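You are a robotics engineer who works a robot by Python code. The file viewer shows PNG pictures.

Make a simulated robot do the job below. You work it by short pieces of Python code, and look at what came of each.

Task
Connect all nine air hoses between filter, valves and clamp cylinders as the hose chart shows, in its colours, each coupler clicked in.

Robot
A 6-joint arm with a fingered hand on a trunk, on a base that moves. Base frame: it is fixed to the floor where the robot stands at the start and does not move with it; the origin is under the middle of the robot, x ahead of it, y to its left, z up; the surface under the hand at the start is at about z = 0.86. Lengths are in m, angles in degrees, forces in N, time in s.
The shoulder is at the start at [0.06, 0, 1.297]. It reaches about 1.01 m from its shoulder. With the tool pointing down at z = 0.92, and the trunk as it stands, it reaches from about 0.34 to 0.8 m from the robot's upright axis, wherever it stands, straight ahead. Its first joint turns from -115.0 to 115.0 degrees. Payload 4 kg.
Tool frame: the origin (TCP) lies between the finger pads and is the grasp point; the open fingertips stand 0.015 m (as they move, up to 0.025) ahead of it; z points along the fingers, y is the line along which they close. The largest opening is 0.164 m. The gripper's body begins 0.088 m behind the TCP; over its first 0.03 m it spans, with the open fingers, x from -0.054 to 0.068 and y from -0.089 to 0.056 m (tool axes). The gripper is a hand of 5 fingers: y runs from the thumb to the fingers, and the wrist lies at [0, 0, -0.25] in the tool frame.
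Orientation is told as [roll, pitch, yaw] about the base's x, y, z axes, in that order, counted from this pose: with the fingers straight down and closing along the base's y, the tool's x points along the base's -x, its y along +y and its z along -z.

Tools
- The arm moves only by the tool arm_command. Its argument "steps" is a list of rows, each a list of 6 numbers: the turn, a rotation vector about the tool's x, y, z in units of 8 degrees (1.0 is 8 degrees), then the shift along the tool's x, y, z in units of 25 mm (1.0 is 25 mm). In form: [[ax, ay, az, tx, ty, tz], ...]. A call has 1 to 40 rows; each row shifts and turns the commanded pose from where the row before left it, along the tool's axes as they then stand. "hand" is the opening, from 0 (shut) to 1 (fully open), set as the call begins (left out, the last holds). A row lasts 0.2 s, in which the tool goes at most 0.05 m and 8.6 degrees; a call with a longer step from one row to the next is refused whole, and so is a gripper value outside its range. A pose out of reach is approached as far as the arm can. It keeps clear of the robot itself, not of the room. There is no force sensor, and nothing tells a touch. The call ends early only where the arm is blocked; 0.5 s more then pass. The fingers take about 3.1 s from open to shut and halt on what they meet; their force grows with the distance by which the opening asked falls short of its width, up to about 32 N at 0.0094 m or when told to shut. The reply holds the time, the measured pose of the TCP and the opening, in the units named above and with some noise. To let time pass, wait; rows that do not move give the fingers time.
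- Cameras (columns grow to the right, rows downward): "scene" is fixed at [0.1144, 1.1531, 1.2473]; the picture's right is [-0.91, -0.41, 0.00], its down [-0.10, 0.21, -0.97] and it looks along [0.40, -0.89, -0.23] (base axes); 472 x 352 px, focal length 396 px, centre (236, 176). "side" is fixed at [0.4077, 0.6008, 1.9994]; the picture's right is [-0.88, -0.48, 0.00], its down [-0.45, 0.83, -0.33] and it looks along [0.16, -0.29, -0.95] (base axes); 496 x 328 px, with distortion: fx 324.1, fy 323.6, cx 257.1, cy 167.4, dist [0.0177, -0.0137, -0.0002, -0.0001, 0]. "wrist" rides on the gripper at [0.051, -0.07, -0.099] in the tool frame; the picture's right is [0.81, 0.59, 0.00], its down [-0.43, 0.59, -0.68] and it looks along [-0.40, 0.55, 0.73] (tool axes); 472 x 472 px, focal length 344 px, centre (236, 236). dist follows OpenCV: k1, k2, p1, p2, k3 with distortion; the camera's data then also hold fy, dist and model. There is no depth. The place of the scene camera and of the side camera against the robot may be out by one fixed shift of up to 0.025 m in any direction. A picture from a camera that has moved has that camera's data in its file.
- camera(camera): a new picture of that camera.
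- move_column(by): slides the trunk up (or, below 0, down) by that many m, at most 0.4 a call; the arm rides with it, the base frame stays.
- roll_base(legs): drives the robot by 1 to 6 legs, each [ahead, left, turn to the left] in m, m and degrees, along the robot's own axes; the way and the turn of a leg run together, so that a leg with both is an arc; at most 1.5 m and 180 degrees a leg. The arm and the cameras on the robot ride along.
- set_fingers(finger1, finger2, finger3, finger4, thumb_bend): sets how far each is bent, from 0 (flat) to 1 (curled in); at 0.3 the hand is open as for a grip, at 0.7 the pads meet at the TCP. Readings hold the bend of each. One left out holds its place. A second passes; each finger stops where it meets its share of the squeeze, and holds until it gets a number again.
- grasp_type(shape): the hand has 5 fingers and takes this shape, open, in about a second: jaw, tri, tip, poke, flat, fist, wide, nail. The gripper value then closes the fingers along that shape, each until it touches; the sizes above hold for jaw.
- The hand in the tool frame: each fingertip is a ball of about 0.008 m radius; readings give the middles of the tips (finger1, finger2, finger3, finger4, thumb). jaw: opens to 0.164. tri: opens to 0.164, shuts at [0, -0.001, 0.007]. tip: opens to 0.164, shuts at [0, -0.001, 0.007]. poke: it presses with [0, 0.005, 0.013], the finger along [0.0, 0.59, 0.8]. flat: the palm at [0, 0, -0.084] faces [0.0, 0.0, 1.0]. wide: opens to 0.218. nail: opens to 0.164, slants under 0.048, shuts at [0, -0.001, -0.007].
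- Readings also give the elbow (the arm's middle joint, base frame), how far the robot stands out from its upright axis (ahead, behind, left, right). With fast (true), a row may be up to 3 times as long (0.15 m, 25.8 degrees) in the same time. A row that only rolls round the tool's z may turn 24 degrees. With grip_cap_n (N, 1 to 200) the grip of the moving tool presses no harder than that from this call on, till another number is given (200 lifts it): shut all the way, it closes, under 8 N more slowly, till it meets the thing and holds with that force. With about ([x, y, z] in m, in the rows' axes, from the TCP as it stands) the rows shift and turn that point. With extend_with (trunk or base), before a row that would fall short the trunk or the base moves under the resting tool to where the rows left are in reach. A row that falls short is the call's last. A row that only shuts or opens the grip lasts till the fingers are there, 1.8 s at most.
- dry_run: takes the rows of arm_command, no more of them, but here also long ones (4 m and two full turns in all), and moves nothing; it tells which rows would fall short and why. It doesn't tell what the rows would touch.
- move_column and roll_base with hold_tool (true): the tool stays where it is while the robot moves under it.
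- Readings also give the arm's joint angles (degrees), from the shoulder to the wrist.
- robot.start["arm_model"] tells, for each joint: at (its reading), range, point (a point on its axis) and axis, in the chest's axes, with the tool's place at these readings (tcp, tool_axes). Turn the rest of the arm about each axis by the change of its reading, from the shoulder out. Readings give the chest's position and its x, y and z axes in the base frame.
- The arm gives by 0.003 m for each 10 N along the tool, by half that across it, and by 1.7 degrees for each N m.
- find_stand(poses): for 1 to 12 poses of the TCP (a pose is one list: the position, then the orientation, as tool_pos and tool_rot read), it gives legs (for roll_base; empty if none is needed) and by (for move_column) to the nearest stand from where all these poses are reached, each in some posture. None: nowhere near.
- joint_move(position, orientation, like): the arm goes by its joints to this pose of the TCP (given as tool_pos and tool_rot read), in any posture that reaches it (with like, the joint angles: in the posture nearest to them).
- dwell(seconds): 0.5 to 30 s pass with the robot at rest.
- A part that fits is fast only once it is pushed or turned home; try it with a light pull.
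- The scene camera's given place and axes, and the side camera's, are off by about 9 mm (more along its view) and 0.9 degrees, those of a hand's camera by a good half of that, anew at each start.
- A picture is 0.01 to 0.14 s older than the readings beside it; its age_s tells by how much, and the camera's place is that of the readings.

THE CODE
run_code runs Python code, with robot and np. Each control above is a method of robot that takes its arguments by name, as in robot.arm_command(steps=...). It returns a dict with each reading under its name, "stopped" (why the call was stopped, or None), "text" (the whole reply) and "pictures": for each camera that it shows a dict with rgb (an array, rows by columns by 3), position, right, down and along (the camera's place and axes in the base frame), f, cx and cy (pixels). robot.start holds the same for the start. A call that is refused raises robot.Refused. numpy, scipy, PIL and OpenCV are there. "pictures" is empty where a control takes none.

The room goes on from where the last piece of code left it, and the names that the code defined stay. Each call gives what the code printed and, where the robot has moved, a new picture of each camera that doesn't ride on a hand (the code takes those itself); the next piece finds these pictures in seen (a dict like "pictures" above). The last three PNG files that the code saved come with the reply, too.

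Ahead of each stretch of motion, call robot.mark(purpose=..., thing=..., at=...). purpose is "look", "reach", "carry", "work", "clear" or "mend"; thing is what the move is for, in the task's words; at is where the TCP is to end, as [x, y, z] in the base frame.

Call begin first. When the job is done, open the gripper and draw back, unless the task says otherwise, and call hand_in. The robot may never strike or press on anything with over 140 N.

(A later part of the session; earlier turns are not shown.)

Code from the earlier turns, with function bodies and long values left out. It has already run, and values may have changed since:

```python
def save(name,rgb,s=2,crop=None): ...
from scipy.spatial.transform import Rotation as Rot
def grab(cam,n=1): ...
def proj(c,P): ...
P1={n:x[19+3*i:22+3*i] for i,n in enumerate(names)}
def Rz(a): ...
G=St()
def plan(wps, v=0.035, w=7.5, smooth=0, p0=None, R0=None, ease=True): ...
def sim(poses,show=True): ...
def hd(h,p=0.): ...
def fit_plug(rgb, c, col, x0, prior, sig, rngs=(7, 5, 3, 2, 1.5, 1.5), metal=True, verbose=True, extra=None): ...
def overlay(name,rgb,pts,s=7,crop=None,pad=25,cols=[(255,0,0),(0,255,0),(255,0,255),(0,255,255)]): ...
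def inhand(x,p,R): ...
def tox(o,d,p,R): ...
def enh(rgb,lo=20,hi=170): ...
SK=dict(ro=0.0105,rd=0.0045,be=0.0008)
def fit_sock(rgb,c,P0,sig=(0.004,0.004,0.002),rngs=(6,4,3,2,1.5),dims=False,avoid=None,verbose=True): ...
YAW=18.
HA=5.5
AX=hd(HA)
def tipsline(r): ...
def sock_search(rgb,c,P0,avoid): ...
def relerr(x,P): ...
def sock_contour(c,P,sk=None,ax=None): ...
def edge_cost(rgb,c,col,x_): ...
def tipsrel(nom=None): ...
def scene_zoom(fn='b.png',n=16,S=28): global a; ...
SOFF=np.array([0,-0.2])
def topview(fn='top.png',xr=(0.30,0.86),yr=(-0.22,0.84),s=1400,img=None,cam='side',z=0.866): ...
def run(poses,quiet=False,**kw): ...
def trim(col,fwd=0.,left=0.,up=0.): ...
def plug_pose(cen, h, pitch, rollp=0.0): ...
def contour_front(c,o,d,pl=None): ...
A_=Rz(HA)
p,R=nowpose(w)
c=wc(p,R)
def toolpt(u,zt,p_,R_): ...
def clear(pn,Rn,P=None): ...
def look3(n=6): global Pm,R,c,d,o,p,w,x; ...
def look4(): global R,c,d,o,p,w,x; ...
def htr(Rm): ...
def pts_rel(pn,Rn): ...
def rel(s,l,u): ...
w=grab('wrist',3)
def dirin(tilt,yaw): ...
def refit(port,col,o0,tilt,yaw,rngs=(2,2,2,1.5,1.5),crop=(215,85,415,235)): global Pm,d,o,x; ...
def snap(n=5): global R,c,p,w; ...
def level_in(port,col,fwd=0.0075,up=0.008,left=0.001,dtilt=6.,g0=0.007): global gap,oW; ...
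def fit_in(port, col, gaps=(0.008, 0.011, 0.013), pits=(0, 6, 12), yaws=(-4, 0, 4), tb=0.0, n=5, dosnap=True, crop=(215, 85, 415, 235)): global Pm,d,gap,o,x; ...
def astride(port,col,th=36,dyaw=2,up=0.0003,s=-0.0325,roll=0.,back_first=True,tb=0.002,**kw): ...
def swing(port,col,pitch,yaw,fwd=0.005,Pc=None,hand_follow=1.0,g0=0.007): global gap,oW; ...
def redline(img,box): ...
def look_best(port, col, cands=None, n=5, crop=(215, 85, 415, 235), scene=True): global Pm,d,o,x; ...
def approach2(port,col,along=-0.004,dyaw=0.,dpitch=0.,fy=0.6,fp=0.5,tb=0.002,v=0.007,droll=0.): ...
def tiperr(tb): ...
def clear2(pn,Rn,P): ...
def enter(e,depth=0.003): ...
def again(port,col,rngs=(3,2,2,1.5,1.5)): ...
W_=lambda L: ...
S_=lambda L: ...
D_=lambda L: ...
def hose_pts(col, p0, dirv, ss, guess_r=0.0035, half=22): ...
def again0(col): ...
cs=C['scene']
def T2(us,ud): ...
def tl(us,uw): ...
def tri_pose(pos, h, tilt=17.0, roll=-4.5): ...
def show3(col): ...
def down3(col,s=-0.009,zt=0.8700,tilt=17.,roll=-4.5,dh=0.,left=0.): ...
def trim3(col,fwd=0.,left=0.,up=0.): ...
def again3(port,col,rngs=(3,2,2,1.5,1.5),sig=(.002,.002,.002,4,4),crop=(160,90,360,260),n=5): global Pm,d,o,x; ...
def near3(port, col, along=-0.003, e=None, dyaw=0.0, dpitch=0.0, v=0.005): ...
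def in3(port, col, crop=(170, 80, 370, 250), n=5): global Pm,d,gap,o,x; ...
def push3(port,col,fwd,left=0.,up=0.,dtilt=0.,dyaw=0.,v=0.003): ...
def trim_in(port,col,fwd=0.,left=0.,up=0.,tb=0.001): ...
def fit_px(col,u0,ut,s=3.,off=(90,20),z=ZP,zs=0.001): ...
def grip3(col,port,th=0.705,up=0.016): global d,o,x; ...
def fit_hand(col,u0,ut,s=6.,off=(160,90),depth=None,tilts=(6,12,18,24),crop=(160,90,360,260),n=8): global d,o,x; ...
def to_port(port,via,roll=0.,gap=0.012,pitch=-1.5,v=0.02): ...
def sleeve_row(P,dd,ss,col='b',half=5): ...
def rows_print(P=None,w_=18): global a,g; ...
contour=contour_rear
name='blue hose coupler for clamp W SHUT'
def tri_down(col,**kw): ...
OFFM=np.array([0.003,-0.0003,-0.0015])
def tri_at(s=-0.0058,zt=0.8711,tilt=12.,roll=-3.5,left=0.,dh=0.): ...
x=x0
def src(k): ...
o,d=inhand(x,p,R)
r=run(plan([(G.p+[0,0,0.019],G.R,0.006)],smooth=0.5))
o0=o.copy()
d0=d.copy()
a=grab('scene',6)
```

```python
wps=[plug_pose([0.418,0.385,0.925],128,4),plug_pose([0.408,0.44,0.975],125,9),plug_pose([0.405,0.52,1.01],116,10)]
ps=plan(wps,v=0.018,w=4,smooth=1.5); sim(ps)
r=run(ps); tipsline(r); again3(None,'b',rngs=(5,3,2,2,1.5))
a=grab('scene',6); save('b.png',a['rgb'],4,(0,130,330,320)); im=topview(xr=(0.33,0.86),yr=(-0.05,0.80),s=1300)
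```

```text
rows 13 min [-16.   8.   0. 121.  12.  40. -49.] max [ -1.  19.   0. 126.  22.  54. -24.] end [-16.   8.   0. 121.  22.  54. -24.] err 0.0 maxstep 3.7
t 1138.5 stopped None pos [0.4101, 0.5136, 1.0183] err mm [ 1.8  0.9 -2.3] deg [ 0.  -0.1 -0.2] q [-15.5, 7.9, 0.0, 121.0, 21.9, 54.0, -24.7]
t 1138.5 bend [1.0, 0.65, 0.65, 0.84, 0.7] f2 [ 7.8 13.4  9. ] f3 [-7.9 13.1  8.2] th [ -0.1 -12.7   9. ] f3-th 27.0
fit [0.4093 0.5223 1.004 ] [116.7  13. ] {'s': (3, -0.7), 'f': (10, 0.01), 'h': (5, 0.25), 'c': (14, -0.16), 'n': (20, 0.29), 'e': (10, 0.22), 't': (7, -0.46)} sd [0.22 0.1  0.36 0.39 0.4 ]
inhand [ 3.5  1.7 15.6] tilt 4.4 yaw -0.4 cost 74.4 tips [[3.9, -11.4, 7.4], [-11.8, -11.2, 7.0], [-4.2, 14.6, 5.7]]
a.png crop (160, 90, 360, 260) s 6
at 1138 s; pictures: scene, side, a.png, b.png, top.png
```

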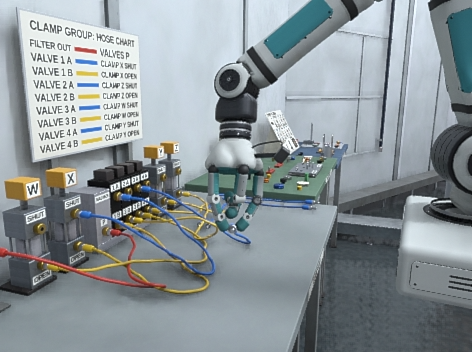

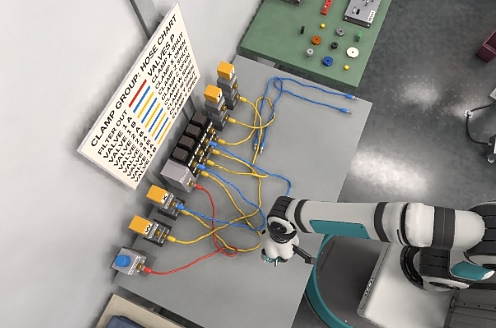

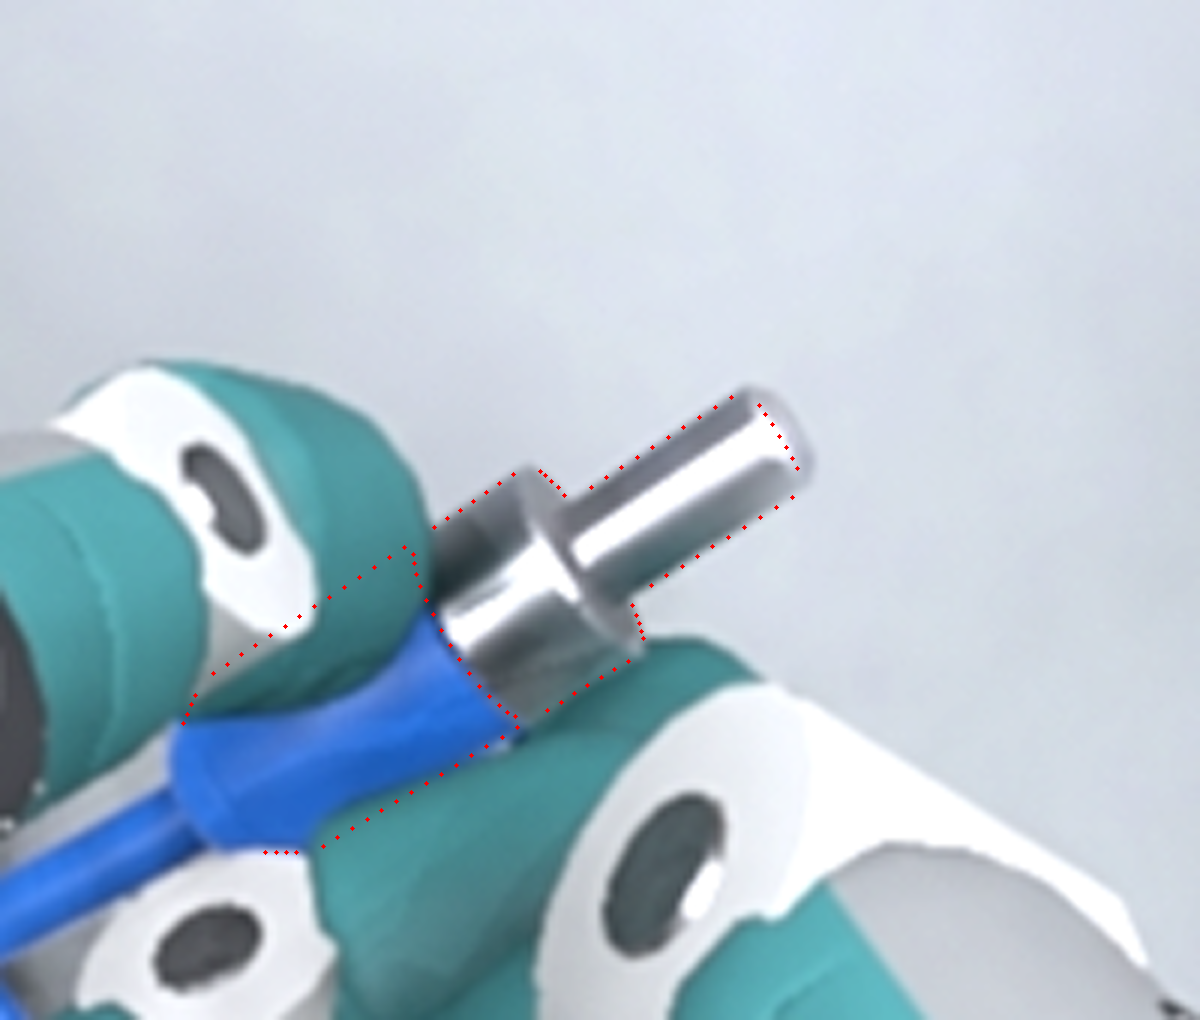

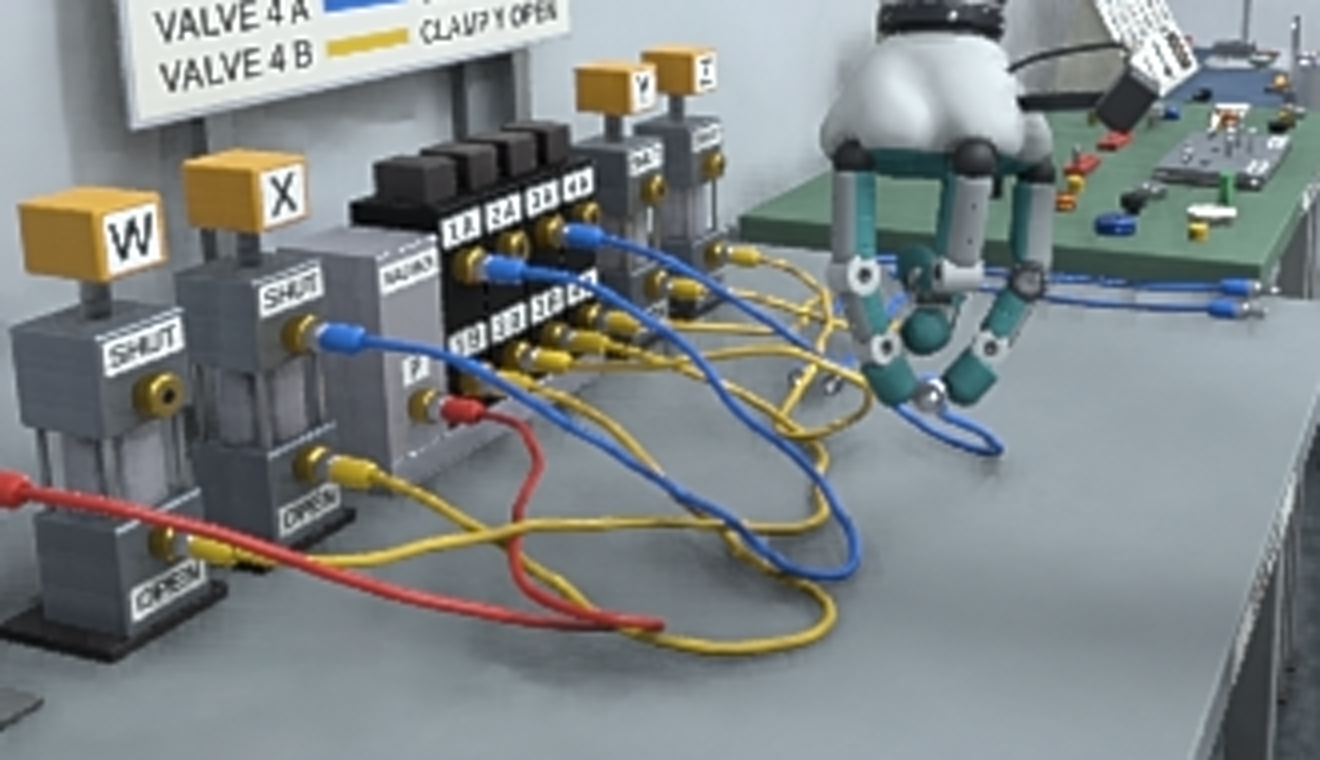

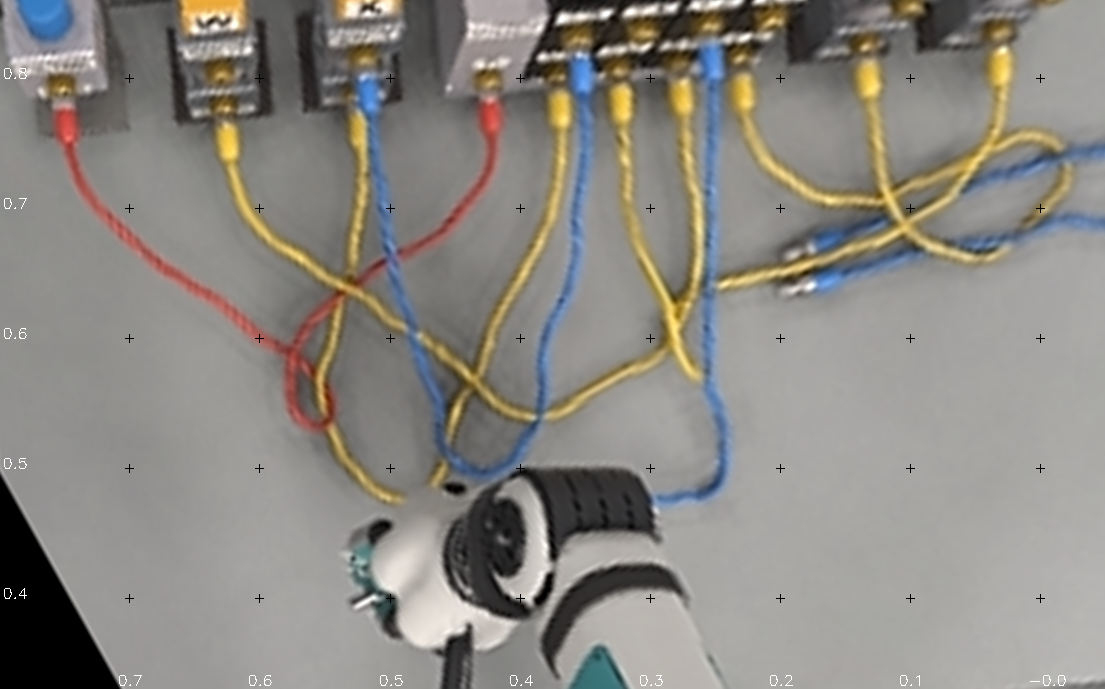

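```python
o,d=o0.copy(),d0.copy(); x=tox(o,d,p,R); print(x)
def to_port2(port,via,gap=0.012,pitch=2.,v=0.02,off=None):
    off=OFFM if off is None else off; PX=P1[port]
    wps=[plug_pose(c_,h_,pi_) for c_,h_,pi_ in via]+[plug_pose(PX-AX*(0.044+gap)-off+[0,0,0.003],HA,pitch),plug_pose(PX-AX*(0.024+gap)-off-[0,0,0.024*np.sin(np.radians(pitch))],HA,pitch)+(0.009,)]
    ps=plan(wps,v=v,w=4.5,smooth=1.5); sim(ps); print(htr(ps[-1][1]@Rz(-YAW))); clear2(*ps[-1],PX); return ps
ps=to_port2('WS',[([0.40,0.575,1.075],116,16),([0.425,0.645,1.085],105,16),([0.51,0.672,1.065],72,13),([0.62,0.645,1.015],28,6)],gap=0.014)
print(P1['WS'])
```

```text
[  0.40755677   0.5214306    1.00715685 115.83030274  10.05543261]
rows 35 min [-30.   6.   0.  48.  -6.  46. -24.] max [-16.  56.   0. 121.  27.  68. 111.] end [-25.  56.   0.  48.  -5.  68. 110.] err 0.0 maxstep 5.8
[ 6.55205054  9.33683622 -2.24269792]
   f1 base [-21.  19. 105.]   f2 base [-35. -33. 106.]   f2 pip [-18. -47.  59.]   cam [-15.  76. 115.]   mid [-49.   2.   5.]
[0.75945456 0.62869576 0.98486911]
at 1138 s; pictures: none, as the robot has not moved
```

```python
r=run(ps); tipsline(r); again3('WS','b',sig=(.001,.001,.001,3,3),crop=(170,70,390,250)); z_=scene_zoom(); a=grab('scene',6); save('c.png',a['rgb'],4,(0,130,330,320)); e=tiperr(0.)
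```

```text
t 1145.8 stopped None pos [0.7149, 0.6233, 0.9956] err mm [ 2.7 -1.7 -1.5] deg [ 0.3 -0.3  0. ] q [-24.8, 54.9, 0.0, 49.6, -5.3, 67.0, 109.9]
t 1145.8 bend [1.0, 0.65, 0.65, 0.84, 0.7] f2 [ 7.8 11.5  8.5] f3 [-9.1 12.7  8.8] th [  0.  -13.3   7.9] f3-th 27.6
fit [0.722  0.6243 0.9842] [11.8 10.1] {'s': (2, -0.14), 'f': (9, 0.16), 'h': (4, 0.04), 'c': (13, 0.15), 'n': (18, 0.42), 'e': (10, -0.04), 't': (6, -0.17)} sd [0.05 0.21 0.31 0.44 0.44]
inhand [ 4.8 -0.1 12.7] tilt -0.6 yaw 4.8 cost 77.4 tips [[2.1, -11.6, 4.7], [-14.9, -11.4, 4.6], [-3.6, 13.8, 4.2]]
sock [0.7618 0.623  0.9775] d [ 1.9 -4.9 -7.4] {'o': (6, -0.09), 'r': (9, -0.2), 'd': (11, 0.1)} sd [0.11 0.28 0.41]
tip-sock along,left,up mm [-16.1   7.7  10.9] yaw 6.3 pitch 10.1
vs map [ 2.4 -5.7 -7.4]
a.png crop (170, 70, 390, 250) s 6
tip err with tb [-15.5   7.8  11. ]
at 1146 s; pictures: scene, side, a.png, b.png, c.png
```

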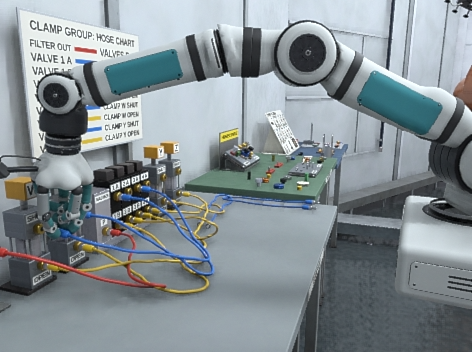

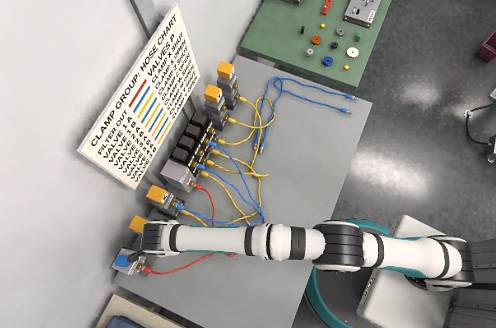

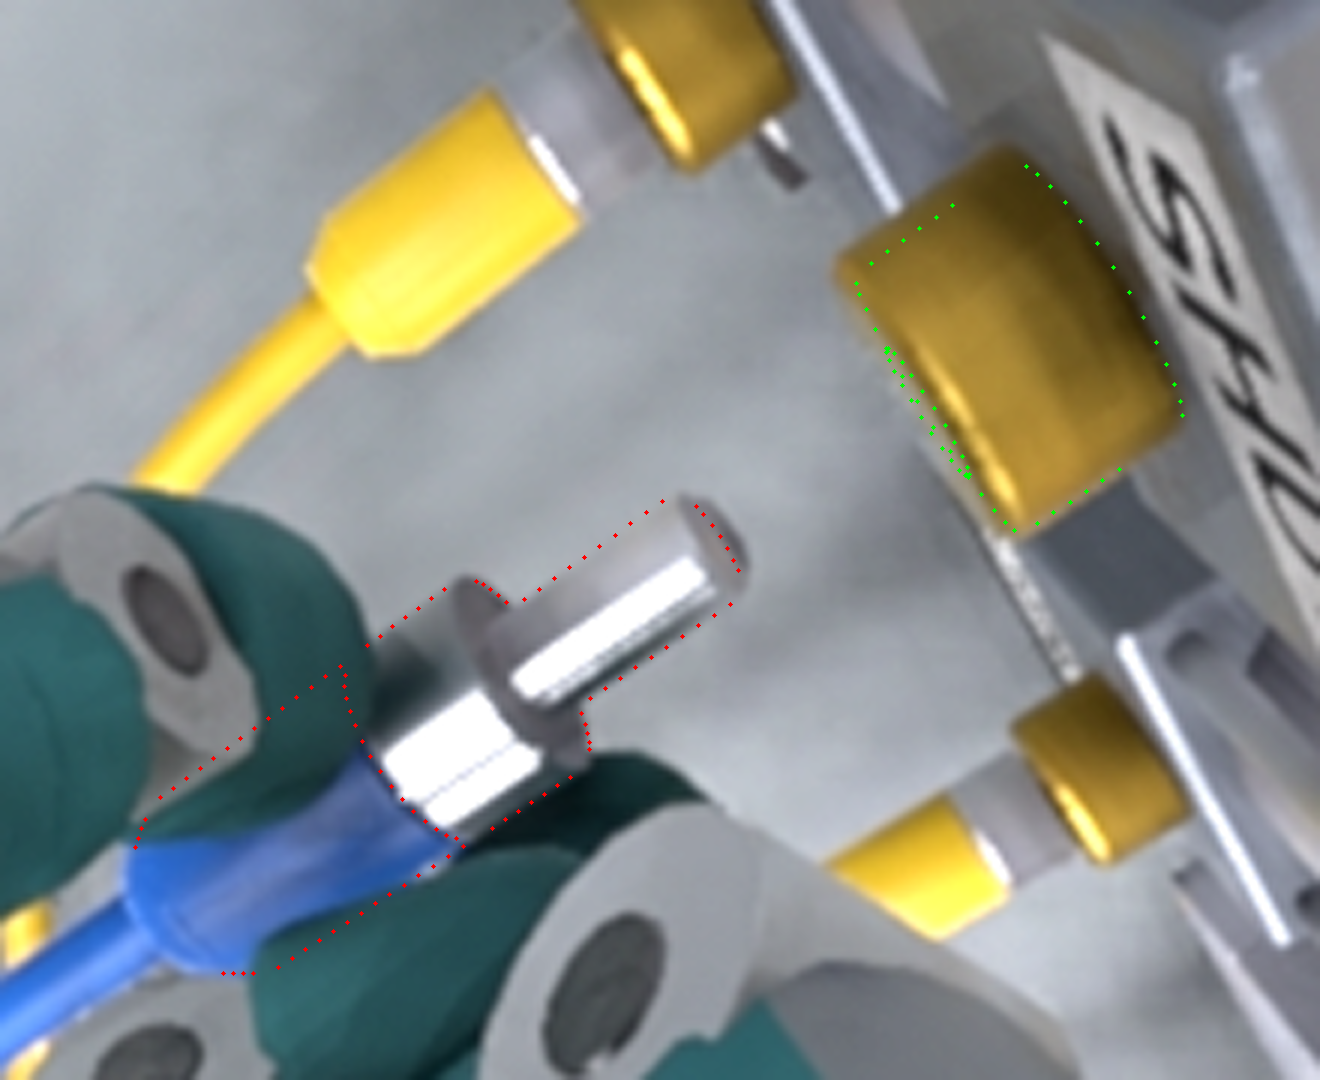

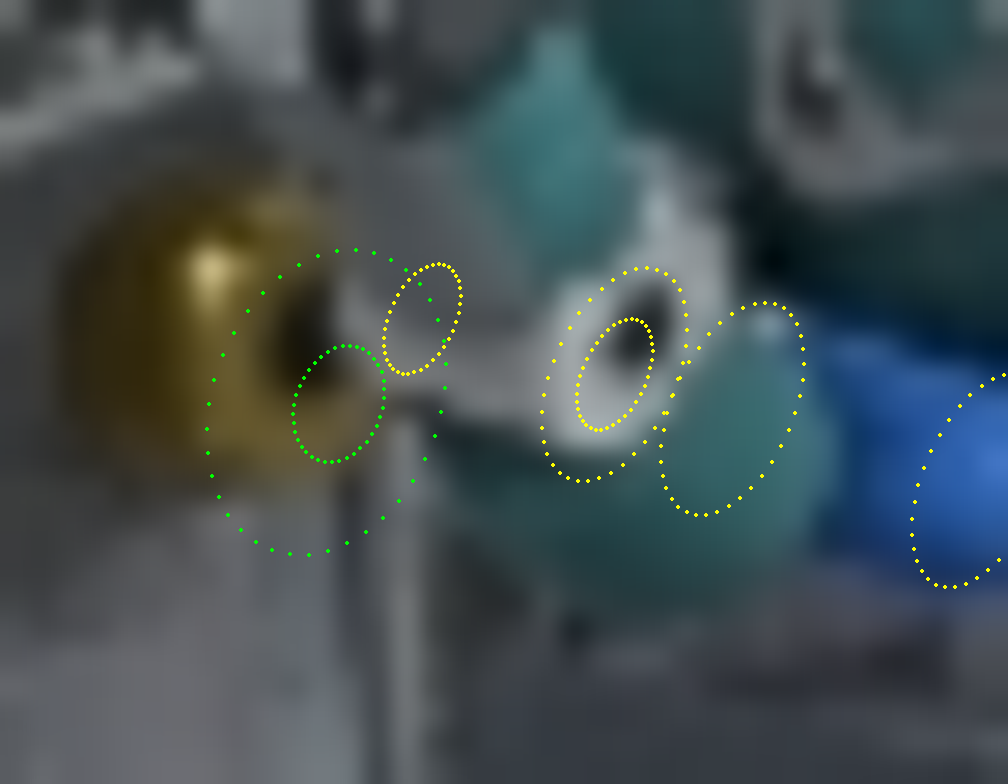

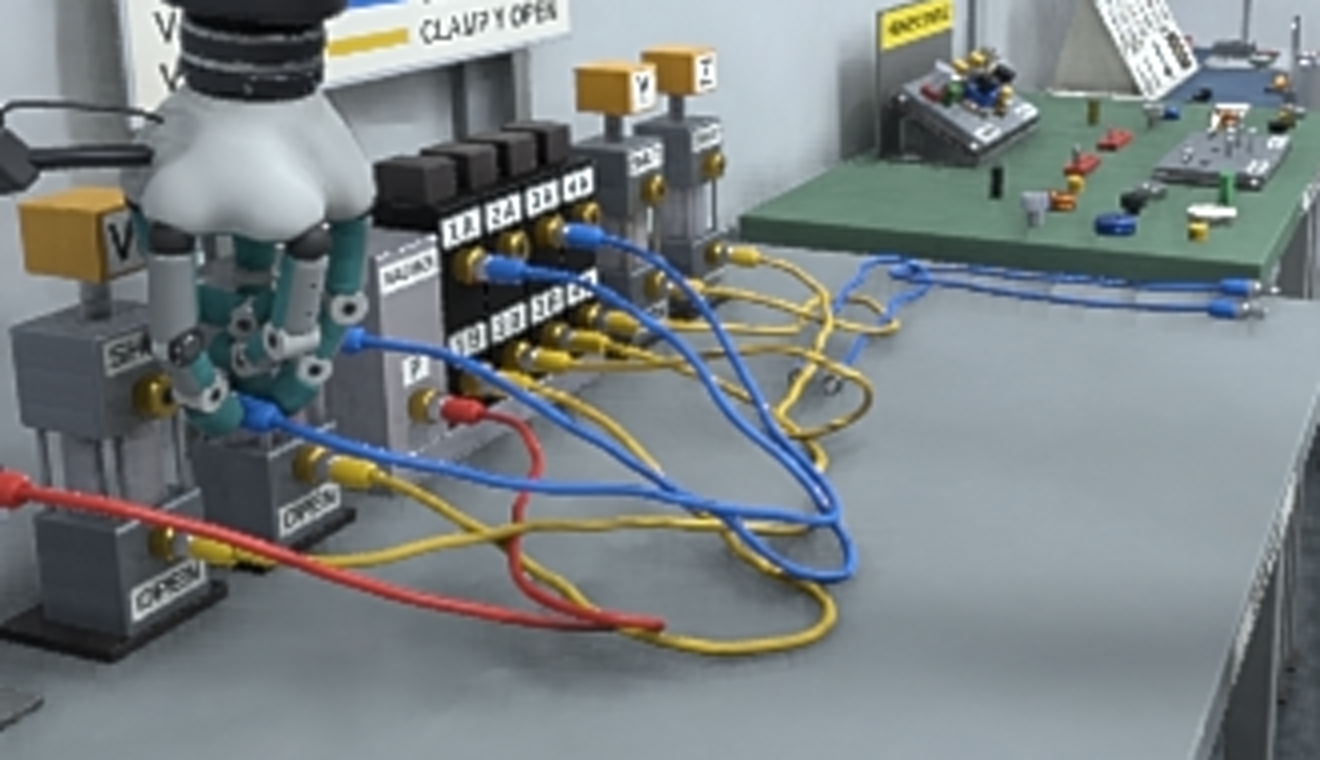

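```python
uv,_,K=contour(c,x[:3],hd(*x[3:]))
Pm=fit_sock(w['rgb'],c,P1['WS']+[0.001,0,0],rngs=(4,3,2,2,1.5),avoid=uv[K!='s']); print((Pm-P1['WS'])*1e3); relerr(x,Pm)
overlay('a.png',enh(w['rgb'],5,170),[uv,sock_contour(c,Pm)[0]],s=6,crop=(170,70,390,250)); z_=scene_zoom()
```

```text
sock [0.7618 0.623  0.9775] d [ 1.4 -5.7 -7.4] {'o': (6, -0.06), 'r': (9, -0.21), 'd': (11, 0.11)} sd [0.11 0.28 0.41]
[ 2.38758423 -5.68891202 -7.39332138]
tip-sock along,left,up mm [-16.1   7.7  10.9] yaw 6.3 pitch 10.1
a.png crop (170, 70, 390, 250) s 6
at 1146 s; pictures: a.png, b.png
```

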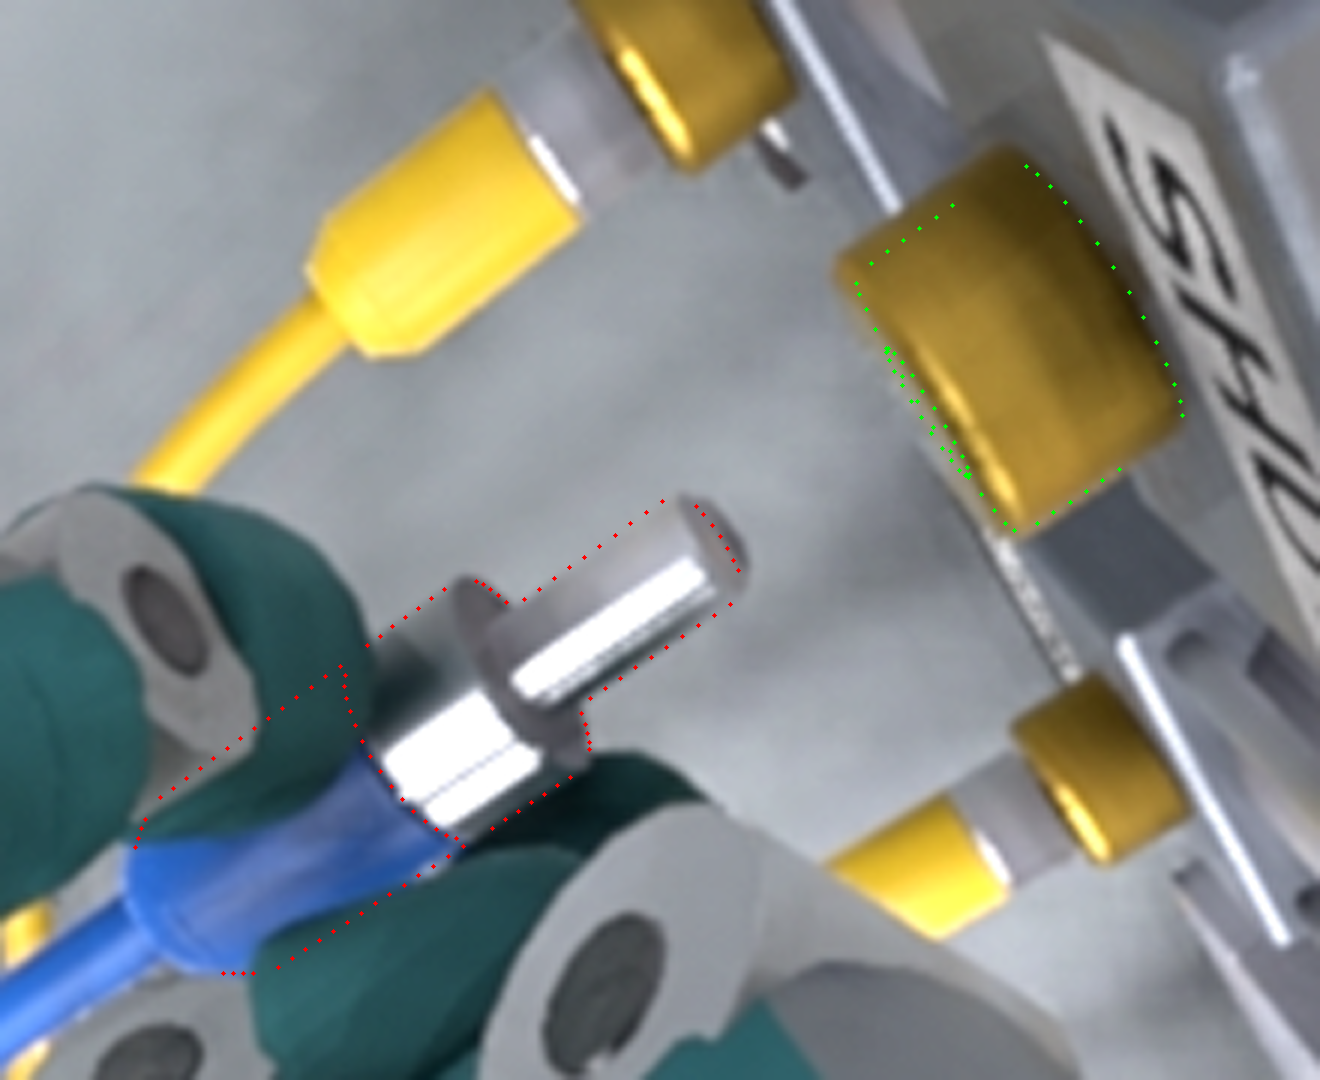

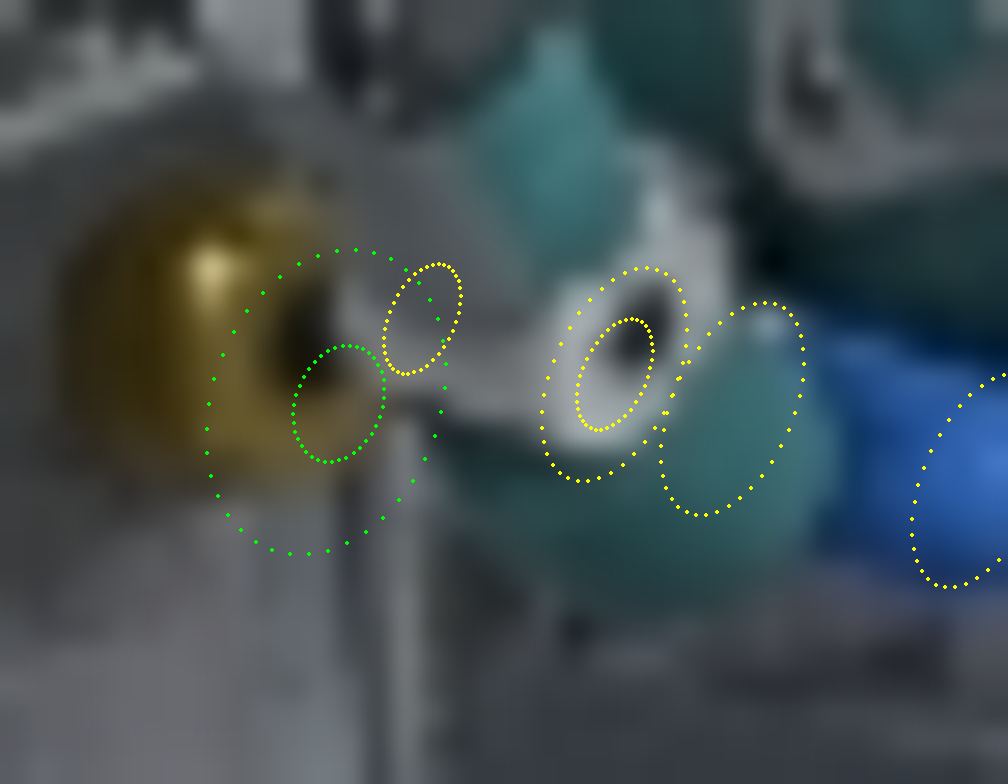

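```python
print(SK)
uv,_,K=contour(c,x[:3],hd(*x[3:]))
Pm=fit_sock(w['rgb'],c,P1['WS']+[0.001,0,0],rngs=(4,3,2,2,1.5),avoid=uv[K!='s'],sig=(0.004,0.004,0.0001)); print((Pm-P1['WS'])*1e3); relerr(x,Pm)
overlay('a.png',enh(w['rgb'],5,170),[uv,sock_contour(c,Pm)[0]],s=6,crop=(170,70,390,250)); z_=scene_zoom(); print(SOFF)
```

```text
{'ro': np.float64(0.010111872870652664), 'rd': np.float64(0.005053674752268388), 'be': np.float64(0.0007985242579757682), 'L': 0.0123}
sock [0.7605 0.6282 0.9849] d [ 0.1 -0.5  0. ] {'o': (12, -0.06), 'r': (8, -0.19), 'd': (11, -0.1)} sd [0.04 0.07 0.1 ]
[ 1.06766891 -0.51942171  0.02504886]
tip-sock along,left,up mm [-15.3   2.4   3.5] yaw 6.3 pitch 10.1
a.png crop (170, 70, 390, 250) s 6
[ 0.  -0.2]
at 1146 s; pictures: a.png, b.png
```

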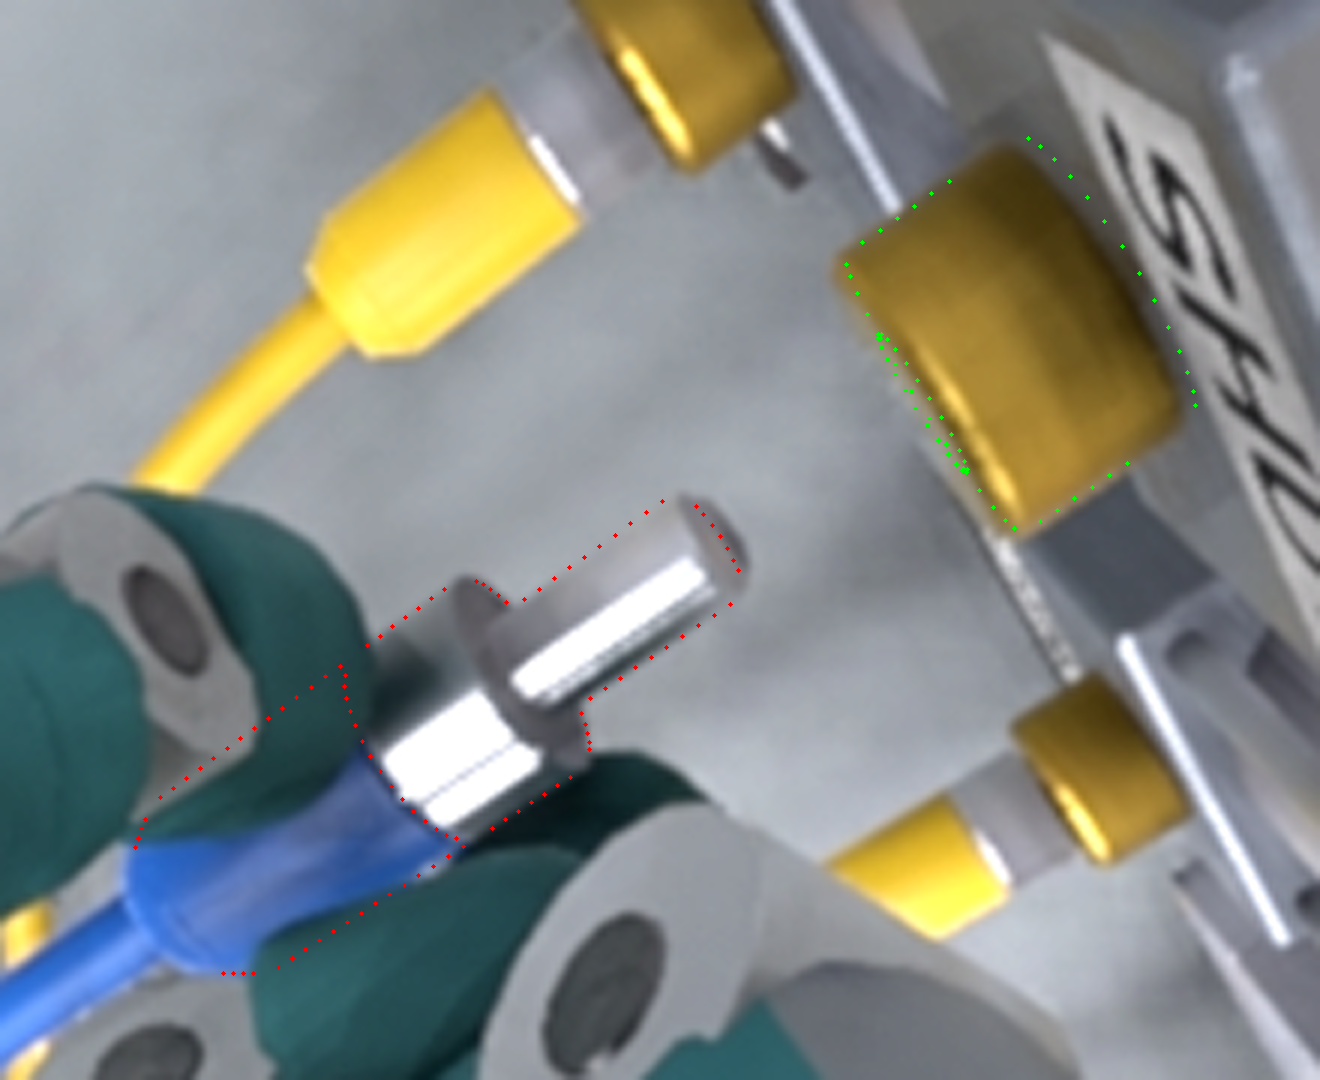

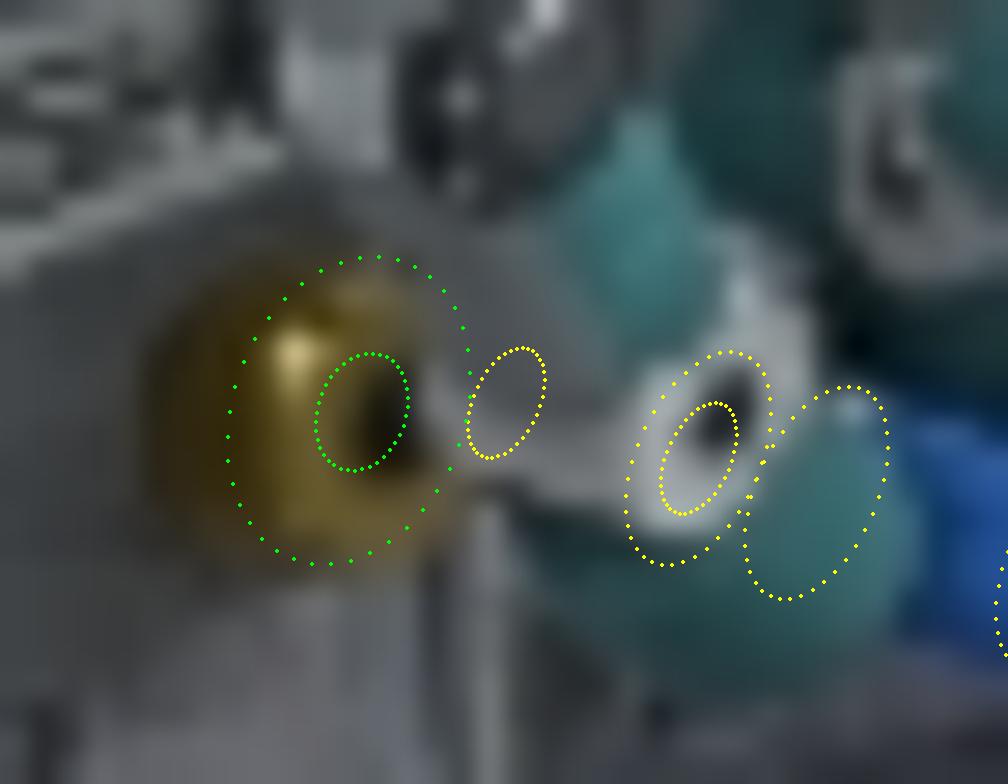

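```python
def again3(port,col,rngs=(3,2,2,1.5,1.5),sig=(.001,.001,.001,4,4),crop=(170,70,390,250),n=5):
    global x,o,d,Pm
    snap(n); x0=tox(o,d,p,R)
    x=fit_plug(w['rgb'],c,col,x0,x0,np.array(sig),rngs=rngs); o,d=inhand(x,p,R)
    print('inhand',(o*1e3).round(1),'tilt %.1f yaw %.1f'%(np.degrees(np.arcsin(d[2])),-np.degrees(np.arctan2(d[1],d[0]))),'cost %.1f'%edge_cost(w['rgb'],c,col,x),'tips',tipsrel().round(1).tolist())
    uv,_,K=contour(c,x[:3],hd(*x[3:])); pts=[uv]
    if port:
        P0_=sock_search(w['rgb'],c,P1[port],uv[K!='s']); Pm=fit_sock(w['rgb'],c,P0_,rngs=(4,3,2,2,1.5),avoid=uv[K!='s'],sig=(0.004,0.004,0.00015)); relerr(x,Pm); pts.append(sock_contour(c,Pm)[0]); print('vs map',((Pm-P1[port])*1e3).round(1))
    overlay('a.png',enh(w['rgb'],5,max(140,np.percentile(w['rgb'][80:240,180:400],97))),pts,s=6,crop=crop)
P1['WS']=Pm.copy()
e=near3('WS','b',along=-0.005,dyaw=-6,dpitch=-4); clear2(p,R,Pm); rows_print()
```

```text
t 1147.4 stopped None pos [0.7261, 0.625, 0.9943] err mm [ 3.8 -1.6 -1.4] deg [ 0.1 -0.1 -0.2] q [-24.4, 64.4, 0.0, 32.3, -4.2, 78.9, 114.4]
t 1147.4 bend [1.0, 0.65, 0.65, 0.84, 0.7] f2 [ 7.8 11.5  8.5] f3 [-8.3 13.   9.1] th [  0.  -13.3   7.9] f3-th 27.6
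fit [0.732  0.6251 0.9813] [6.7 6.8] {'s': (1, -0.12), 'f': (9, 0.06), 'h': (2, -0.09), 'c': (13, 0.14), 'n': (20, 0.31), 'e': (10, -0.44), 't': (0, None)} sd [0.14 0.3  0.45 0.48 0.51]
inhand [ 4.5  0.5 13.5] tilt -1.4 yaw 5.9 cost 94.2 tips [[2.3, -11.0, 5.5], [-13.9, -10.9, 5.3], [-2.9, 14.5, 5.1]]
sock [0.7593 0.6282 0.9849] d [ 0.3 -0.2 -0. ] {'o': (12, 0.13), 'r': (4, -0.39), 'd': (12, -0.54)} sd [0.03 0.09 0.14]
tip-sock along,left,up mm [-3.7  0.  -0.7] yaw 1.2 pitch 6.8
vs map [-1.2  0.  -0. ]
a.png crop (180, 80, 380, 250) s 6
tip err with tb [-3.1  0.1 -0.7]
   f1 base [  1.  15. 101.]   f2 base [-18. -35. 102.]   f2 pip [ -6. -50.  54.]   cam [ 14.  71. 110.]   mid [-35.   2.   2.]
socket [ 41.38 229.04] axis [(0.024, [42.89, 229.64]), (0.016, [46.3, 230.6]), (0.005, [51.01, 231.93]), (-0.019, [61.43, 234.86])]
     [37 38 39 40 41 42 43 44 45 46 47 48 49 50 51 52 53 54]
224 [ 75  82  90  93  87  89  92  92  91 118 167 158  94  80 121 125  55  44]
225 [ 73  77  85  94  94  88  85  83  96 151 163 160 141  84 116 124  52  28]
226 [ 64  72  79  89  95  89  81  92 129 163 150 158 157 100 108 111  46  22]
227 [ 80  73  73  82  87  89 122 159 164 103  69 126 158 117 104 106  47  35]
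228 [103  90  77  74  73  94 166 169 100  37  37 110 154 108  85  73  63  76]
229 [ 95 101 101  98  89  96 166 167 112  50  77 139 135  97  87  93 111  70]
230 [ 51  91 102  99  89  95 159 169 161 119 160 144 101  89  94  98 100  86]
231 [ 31  51  55  62  83  93 135 168 167 161 160  94  93  90  92  96  98 102]
232 [ 41  60  50  43  41  41  69 134 162 150 106  82  89  90  92  93  99 105]
233 [ 38  44  51  48  41  42  40  59  71  76  76  79  84  87  90  91  97 102]
234 [51 57 75 68 51 47 56 57 56 74 75 76 80 85 88 91 94 97]
235 [ 75  96 105  88  83  64  59  63  65  68  69  73  77  82  86  89  91  89]
at 1147 s; pictures: scene, side, a.png, b.png
```

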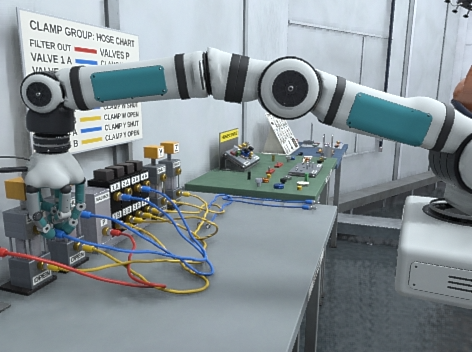

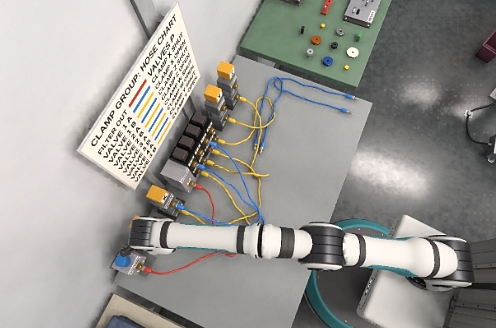

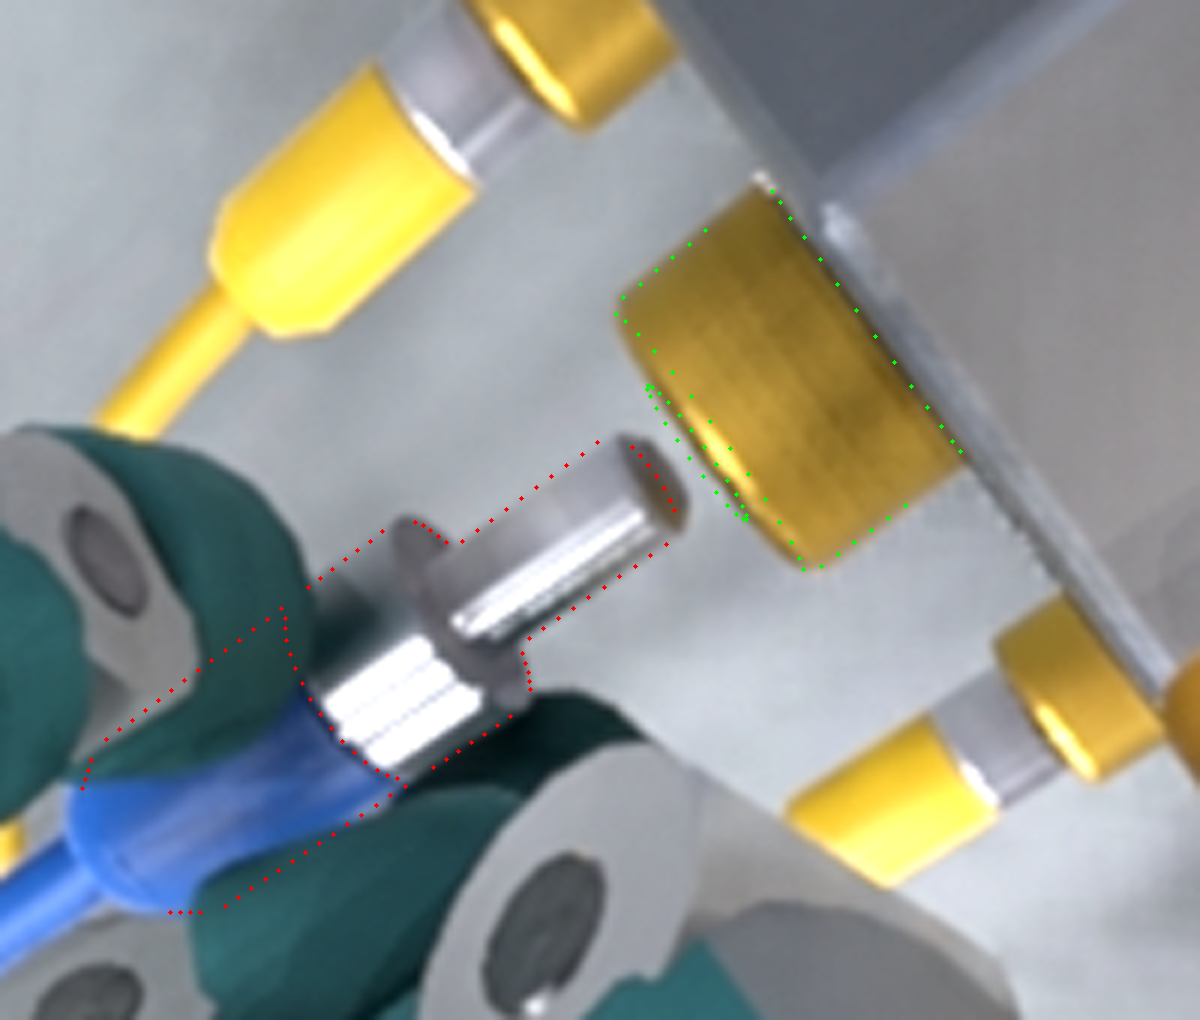

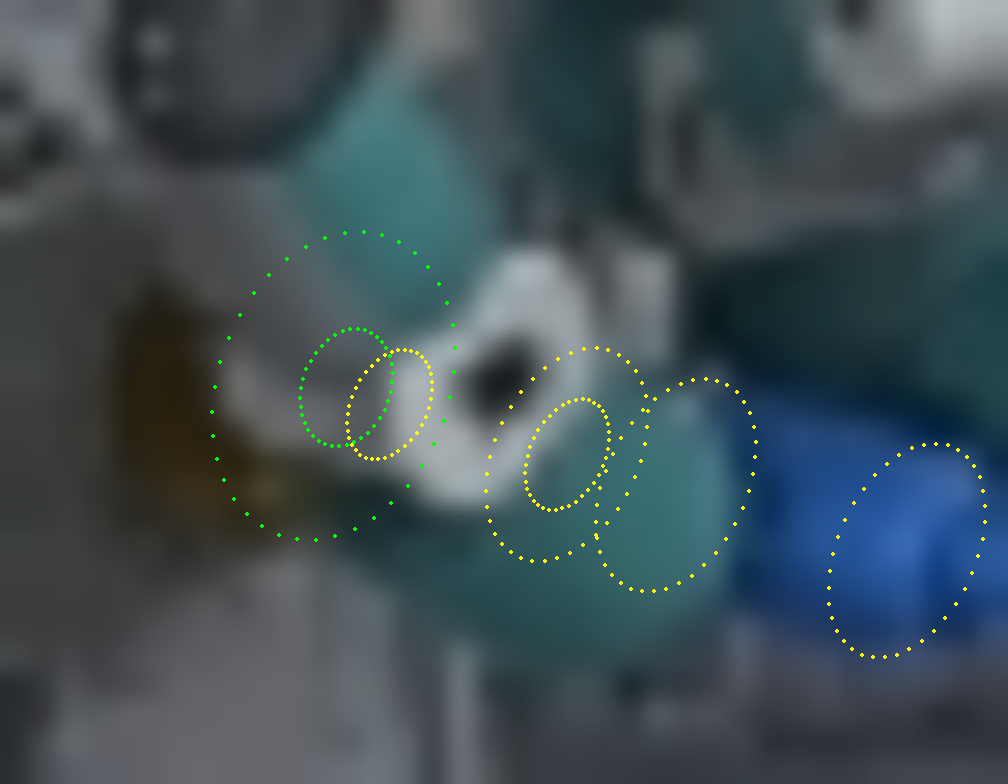

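```python
a=grab('scene',24); f=a['rgb'].astype(float); B=np.clip(f[...,2]-(f[...,0]+f[...,1])/2,0,None); B2=np.clip(f[...,2]-f[...,1],0,None)
print('    ',np.arange(54,74))
for yy in range(226,243): print(yy,B2[yy,54:74].round(0).astype(int))
dd=hd(*x[3:])
for s_ in (-0.005,-0.010,-0.015,-0.019,-0.023,-0.03): print(s_,proj(cs,x[:3]+s_*dd)[0].round(2))
print('socket',proj(cs,Pm)[0], 'XS',proj(cs,P1['XS'])[0],[proj(cs,P1['XS']-AX*s_)[0].round(2) for s_ in (0.015,0.02,0.025)])
print('    ',np.arange(78,94))
for yy in range(208,222): print(yy,B2[yy,78:94].round(0).astype(int))
for rl in (0,5,8,12):
    dR=Rot.from_rotvec(dd*np.radians(rl)).as_matrix(); pn=G.p+(dR-np.eye(3))@(p-x[:3])
    for fw in (0,0.009):
        Q,e_=sim(plan([(pn+AX*fw,dR@G.R)],v=0.005),show=False); print(rl,fw,Q[-1].round(0),round(e_,2))
```

```text
[54 55 56 57 58 59 60 61 62 63 64 65 66 67 68 69 70 71 72 73]
226 [4 4 4 4 3 3 4 4 5 5 6 5 6 6 5 6 6 6 5 6]
227 [6 8 7 6 5 5 5 5 7 7 6 5 5 5 5 5 5 6 6 6]
228 [14 18 19 16 13 10 10  9  8  7  6  6  6  5  5  6  6  6  6  7]
229 [21 30 35 33 29 26 23 19 16 12  9  6  6  6  7  7  6  6  7  7]
230 [21 35 45 48 47 44 42 39 33 26 17 10  7  7  7  7  7  7  8  8]
231 [17 32 46 55 59 60 59 58 53 43 29 17  9  7  7  7  7  7  7  8]
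232 [13 27 44 57 64 67 68 70 66 59 44 27 15 10  7  7  6  7  8  7]
233 [12 27 44 57 66 70 73 73 71 66 56 41 26 16 10  8  7  7  7  7]
234 [14 28 45 57 65 70 73 73 70 68 65 56 44 31 22 17 13 10  8  8]
235 [16 29 44 55 61 66 68 69 66 65 66 64 59 51 42 36 29 22 17 13]
236 [16 28 39 47 52 57 60 61 57 55 57 60 62 62 60 57 52 43 35 29]
237 [14 21 28 34 39 45 48 48 43 39 40 44 49 54 59 63 64 62 58 52]
238 [10 13 16 19 25 29 32 31 27 23 22 23 29 35 43 51 59 64 68 69]
239 [ 8  8  9 10 13 15 17 17 14 12 11 11 13 17 23 32 42 50 58 65]
240 [ 8  7  7  7  7  8  9  8  8  7  7  6  6  7 11 17 24 30 36 44]
241 [ 8  7  7  6  6  7  7  7  7  7  7  6  5  5  7 11 13 16 18 22]
242 [6 7 7 6 6 7 7 8 7 7 6 7 6 7 8 9 9 9 8 5]
-0.005 [ 55.33 233.15]
-0.01 [ 57.5  233.76]
-0.015 [ 59.68 234.37]
-0.019 [ 61.43 234.86]
-0.023 [ 63.18 235.36]
-0.03 [ 66.26 236.23]
socket [ 41.37887709 229.04314422] XS [ 77.27028351 214.09848611] [array([ 83.01, 214.89]), array([ 84.94, 215.15]), array([ 86.88, 215.42])]
     [78 79 80 81 82 83 84 85 86 87 88 89 90 91 92 93]
208 [5 5 4 4 5 6 6 8 8 9 8 8 8 9 9 9]
209 [ 6  5  5  7 11 14 16 16 15 12 11 10 10  9  9  8]
210 [ 5  6  8 16 28 37 40 38 33 28 25 21 16 12  9  9]
211 [ 5  6 14 30 50 64 68 67 61 56 51 45 34 23 14 10]
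212 [ 5  8 19 43 67 81 85 84 82 81 78 72 59 40 25 18]
213 [ 6 10 25 49 70 81 84 86 88 88 89 86 76 61 46 36]
214 [ 5 12 29 50 66 73 77 80 81 84 85 85 80 73 65 57]
215 [ 6 13 30 47 58 63 67 70 72 75 77 76 73 68 66 63]
216 [ 5 12 25 39 48 50 54 58 61 63 65 64 58 52 48 48]
217 [ 6 10 19 28 33 35 39 43 46 49 50 49 41 33 27 27]
218 [ 6  8 12 17 19 20 24 27 30 31 32 29 24 18 14 13]
219 [ 6  8  9 10 11 12 12 14 16 17 16 15 13 11  9  9]
220 [ 7  9  9  8  8  8  8  9  9  9 10  9  9  8  8  8]
221 [7 9 9 8 8 8 8 8 7 8 8 7 7 7 7 7]
0 0 [-25.  64.   0.  33.  -4.  79. 115.] 0.0
0 0.009 [-24.  69.   0.  25.  -4.  83. 114.] 0.0
5 0 [-23.  61.   0.  38.   1.  75. 112.] 0.0
5 0.009 [-23.  65.   0.  32.   1.  78. 111.] 0.0
8 0 [-22.  60.   0.  40.   4.  73. 110.] 0.0
8 0.009 [-22.  63.   0.  35.   4.  76. 110.] 0.0
12 0 [-21.  59.   0.  43.   8.  71. 107.] 0.0
12 0.009 [-20.  62.   0.  38.   8.  73. 107.] 0.0
at 1147 s; pictures: none, as the robot has not moved
```

```python
snap(); save('a.png',enh(w['rgb'],5,200),2.5); save('b.png',a['rgb'],10,(0,140,110,260))
# block corners of clamp X in the scene picture, cut with planes through the clamp
print(A_.T@(c['t']-Pm)*1e3)
```

```text
[ 13.99384231  66.83431718 112.83541587]
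at 1147 s; pictures: a.png, b.png
```

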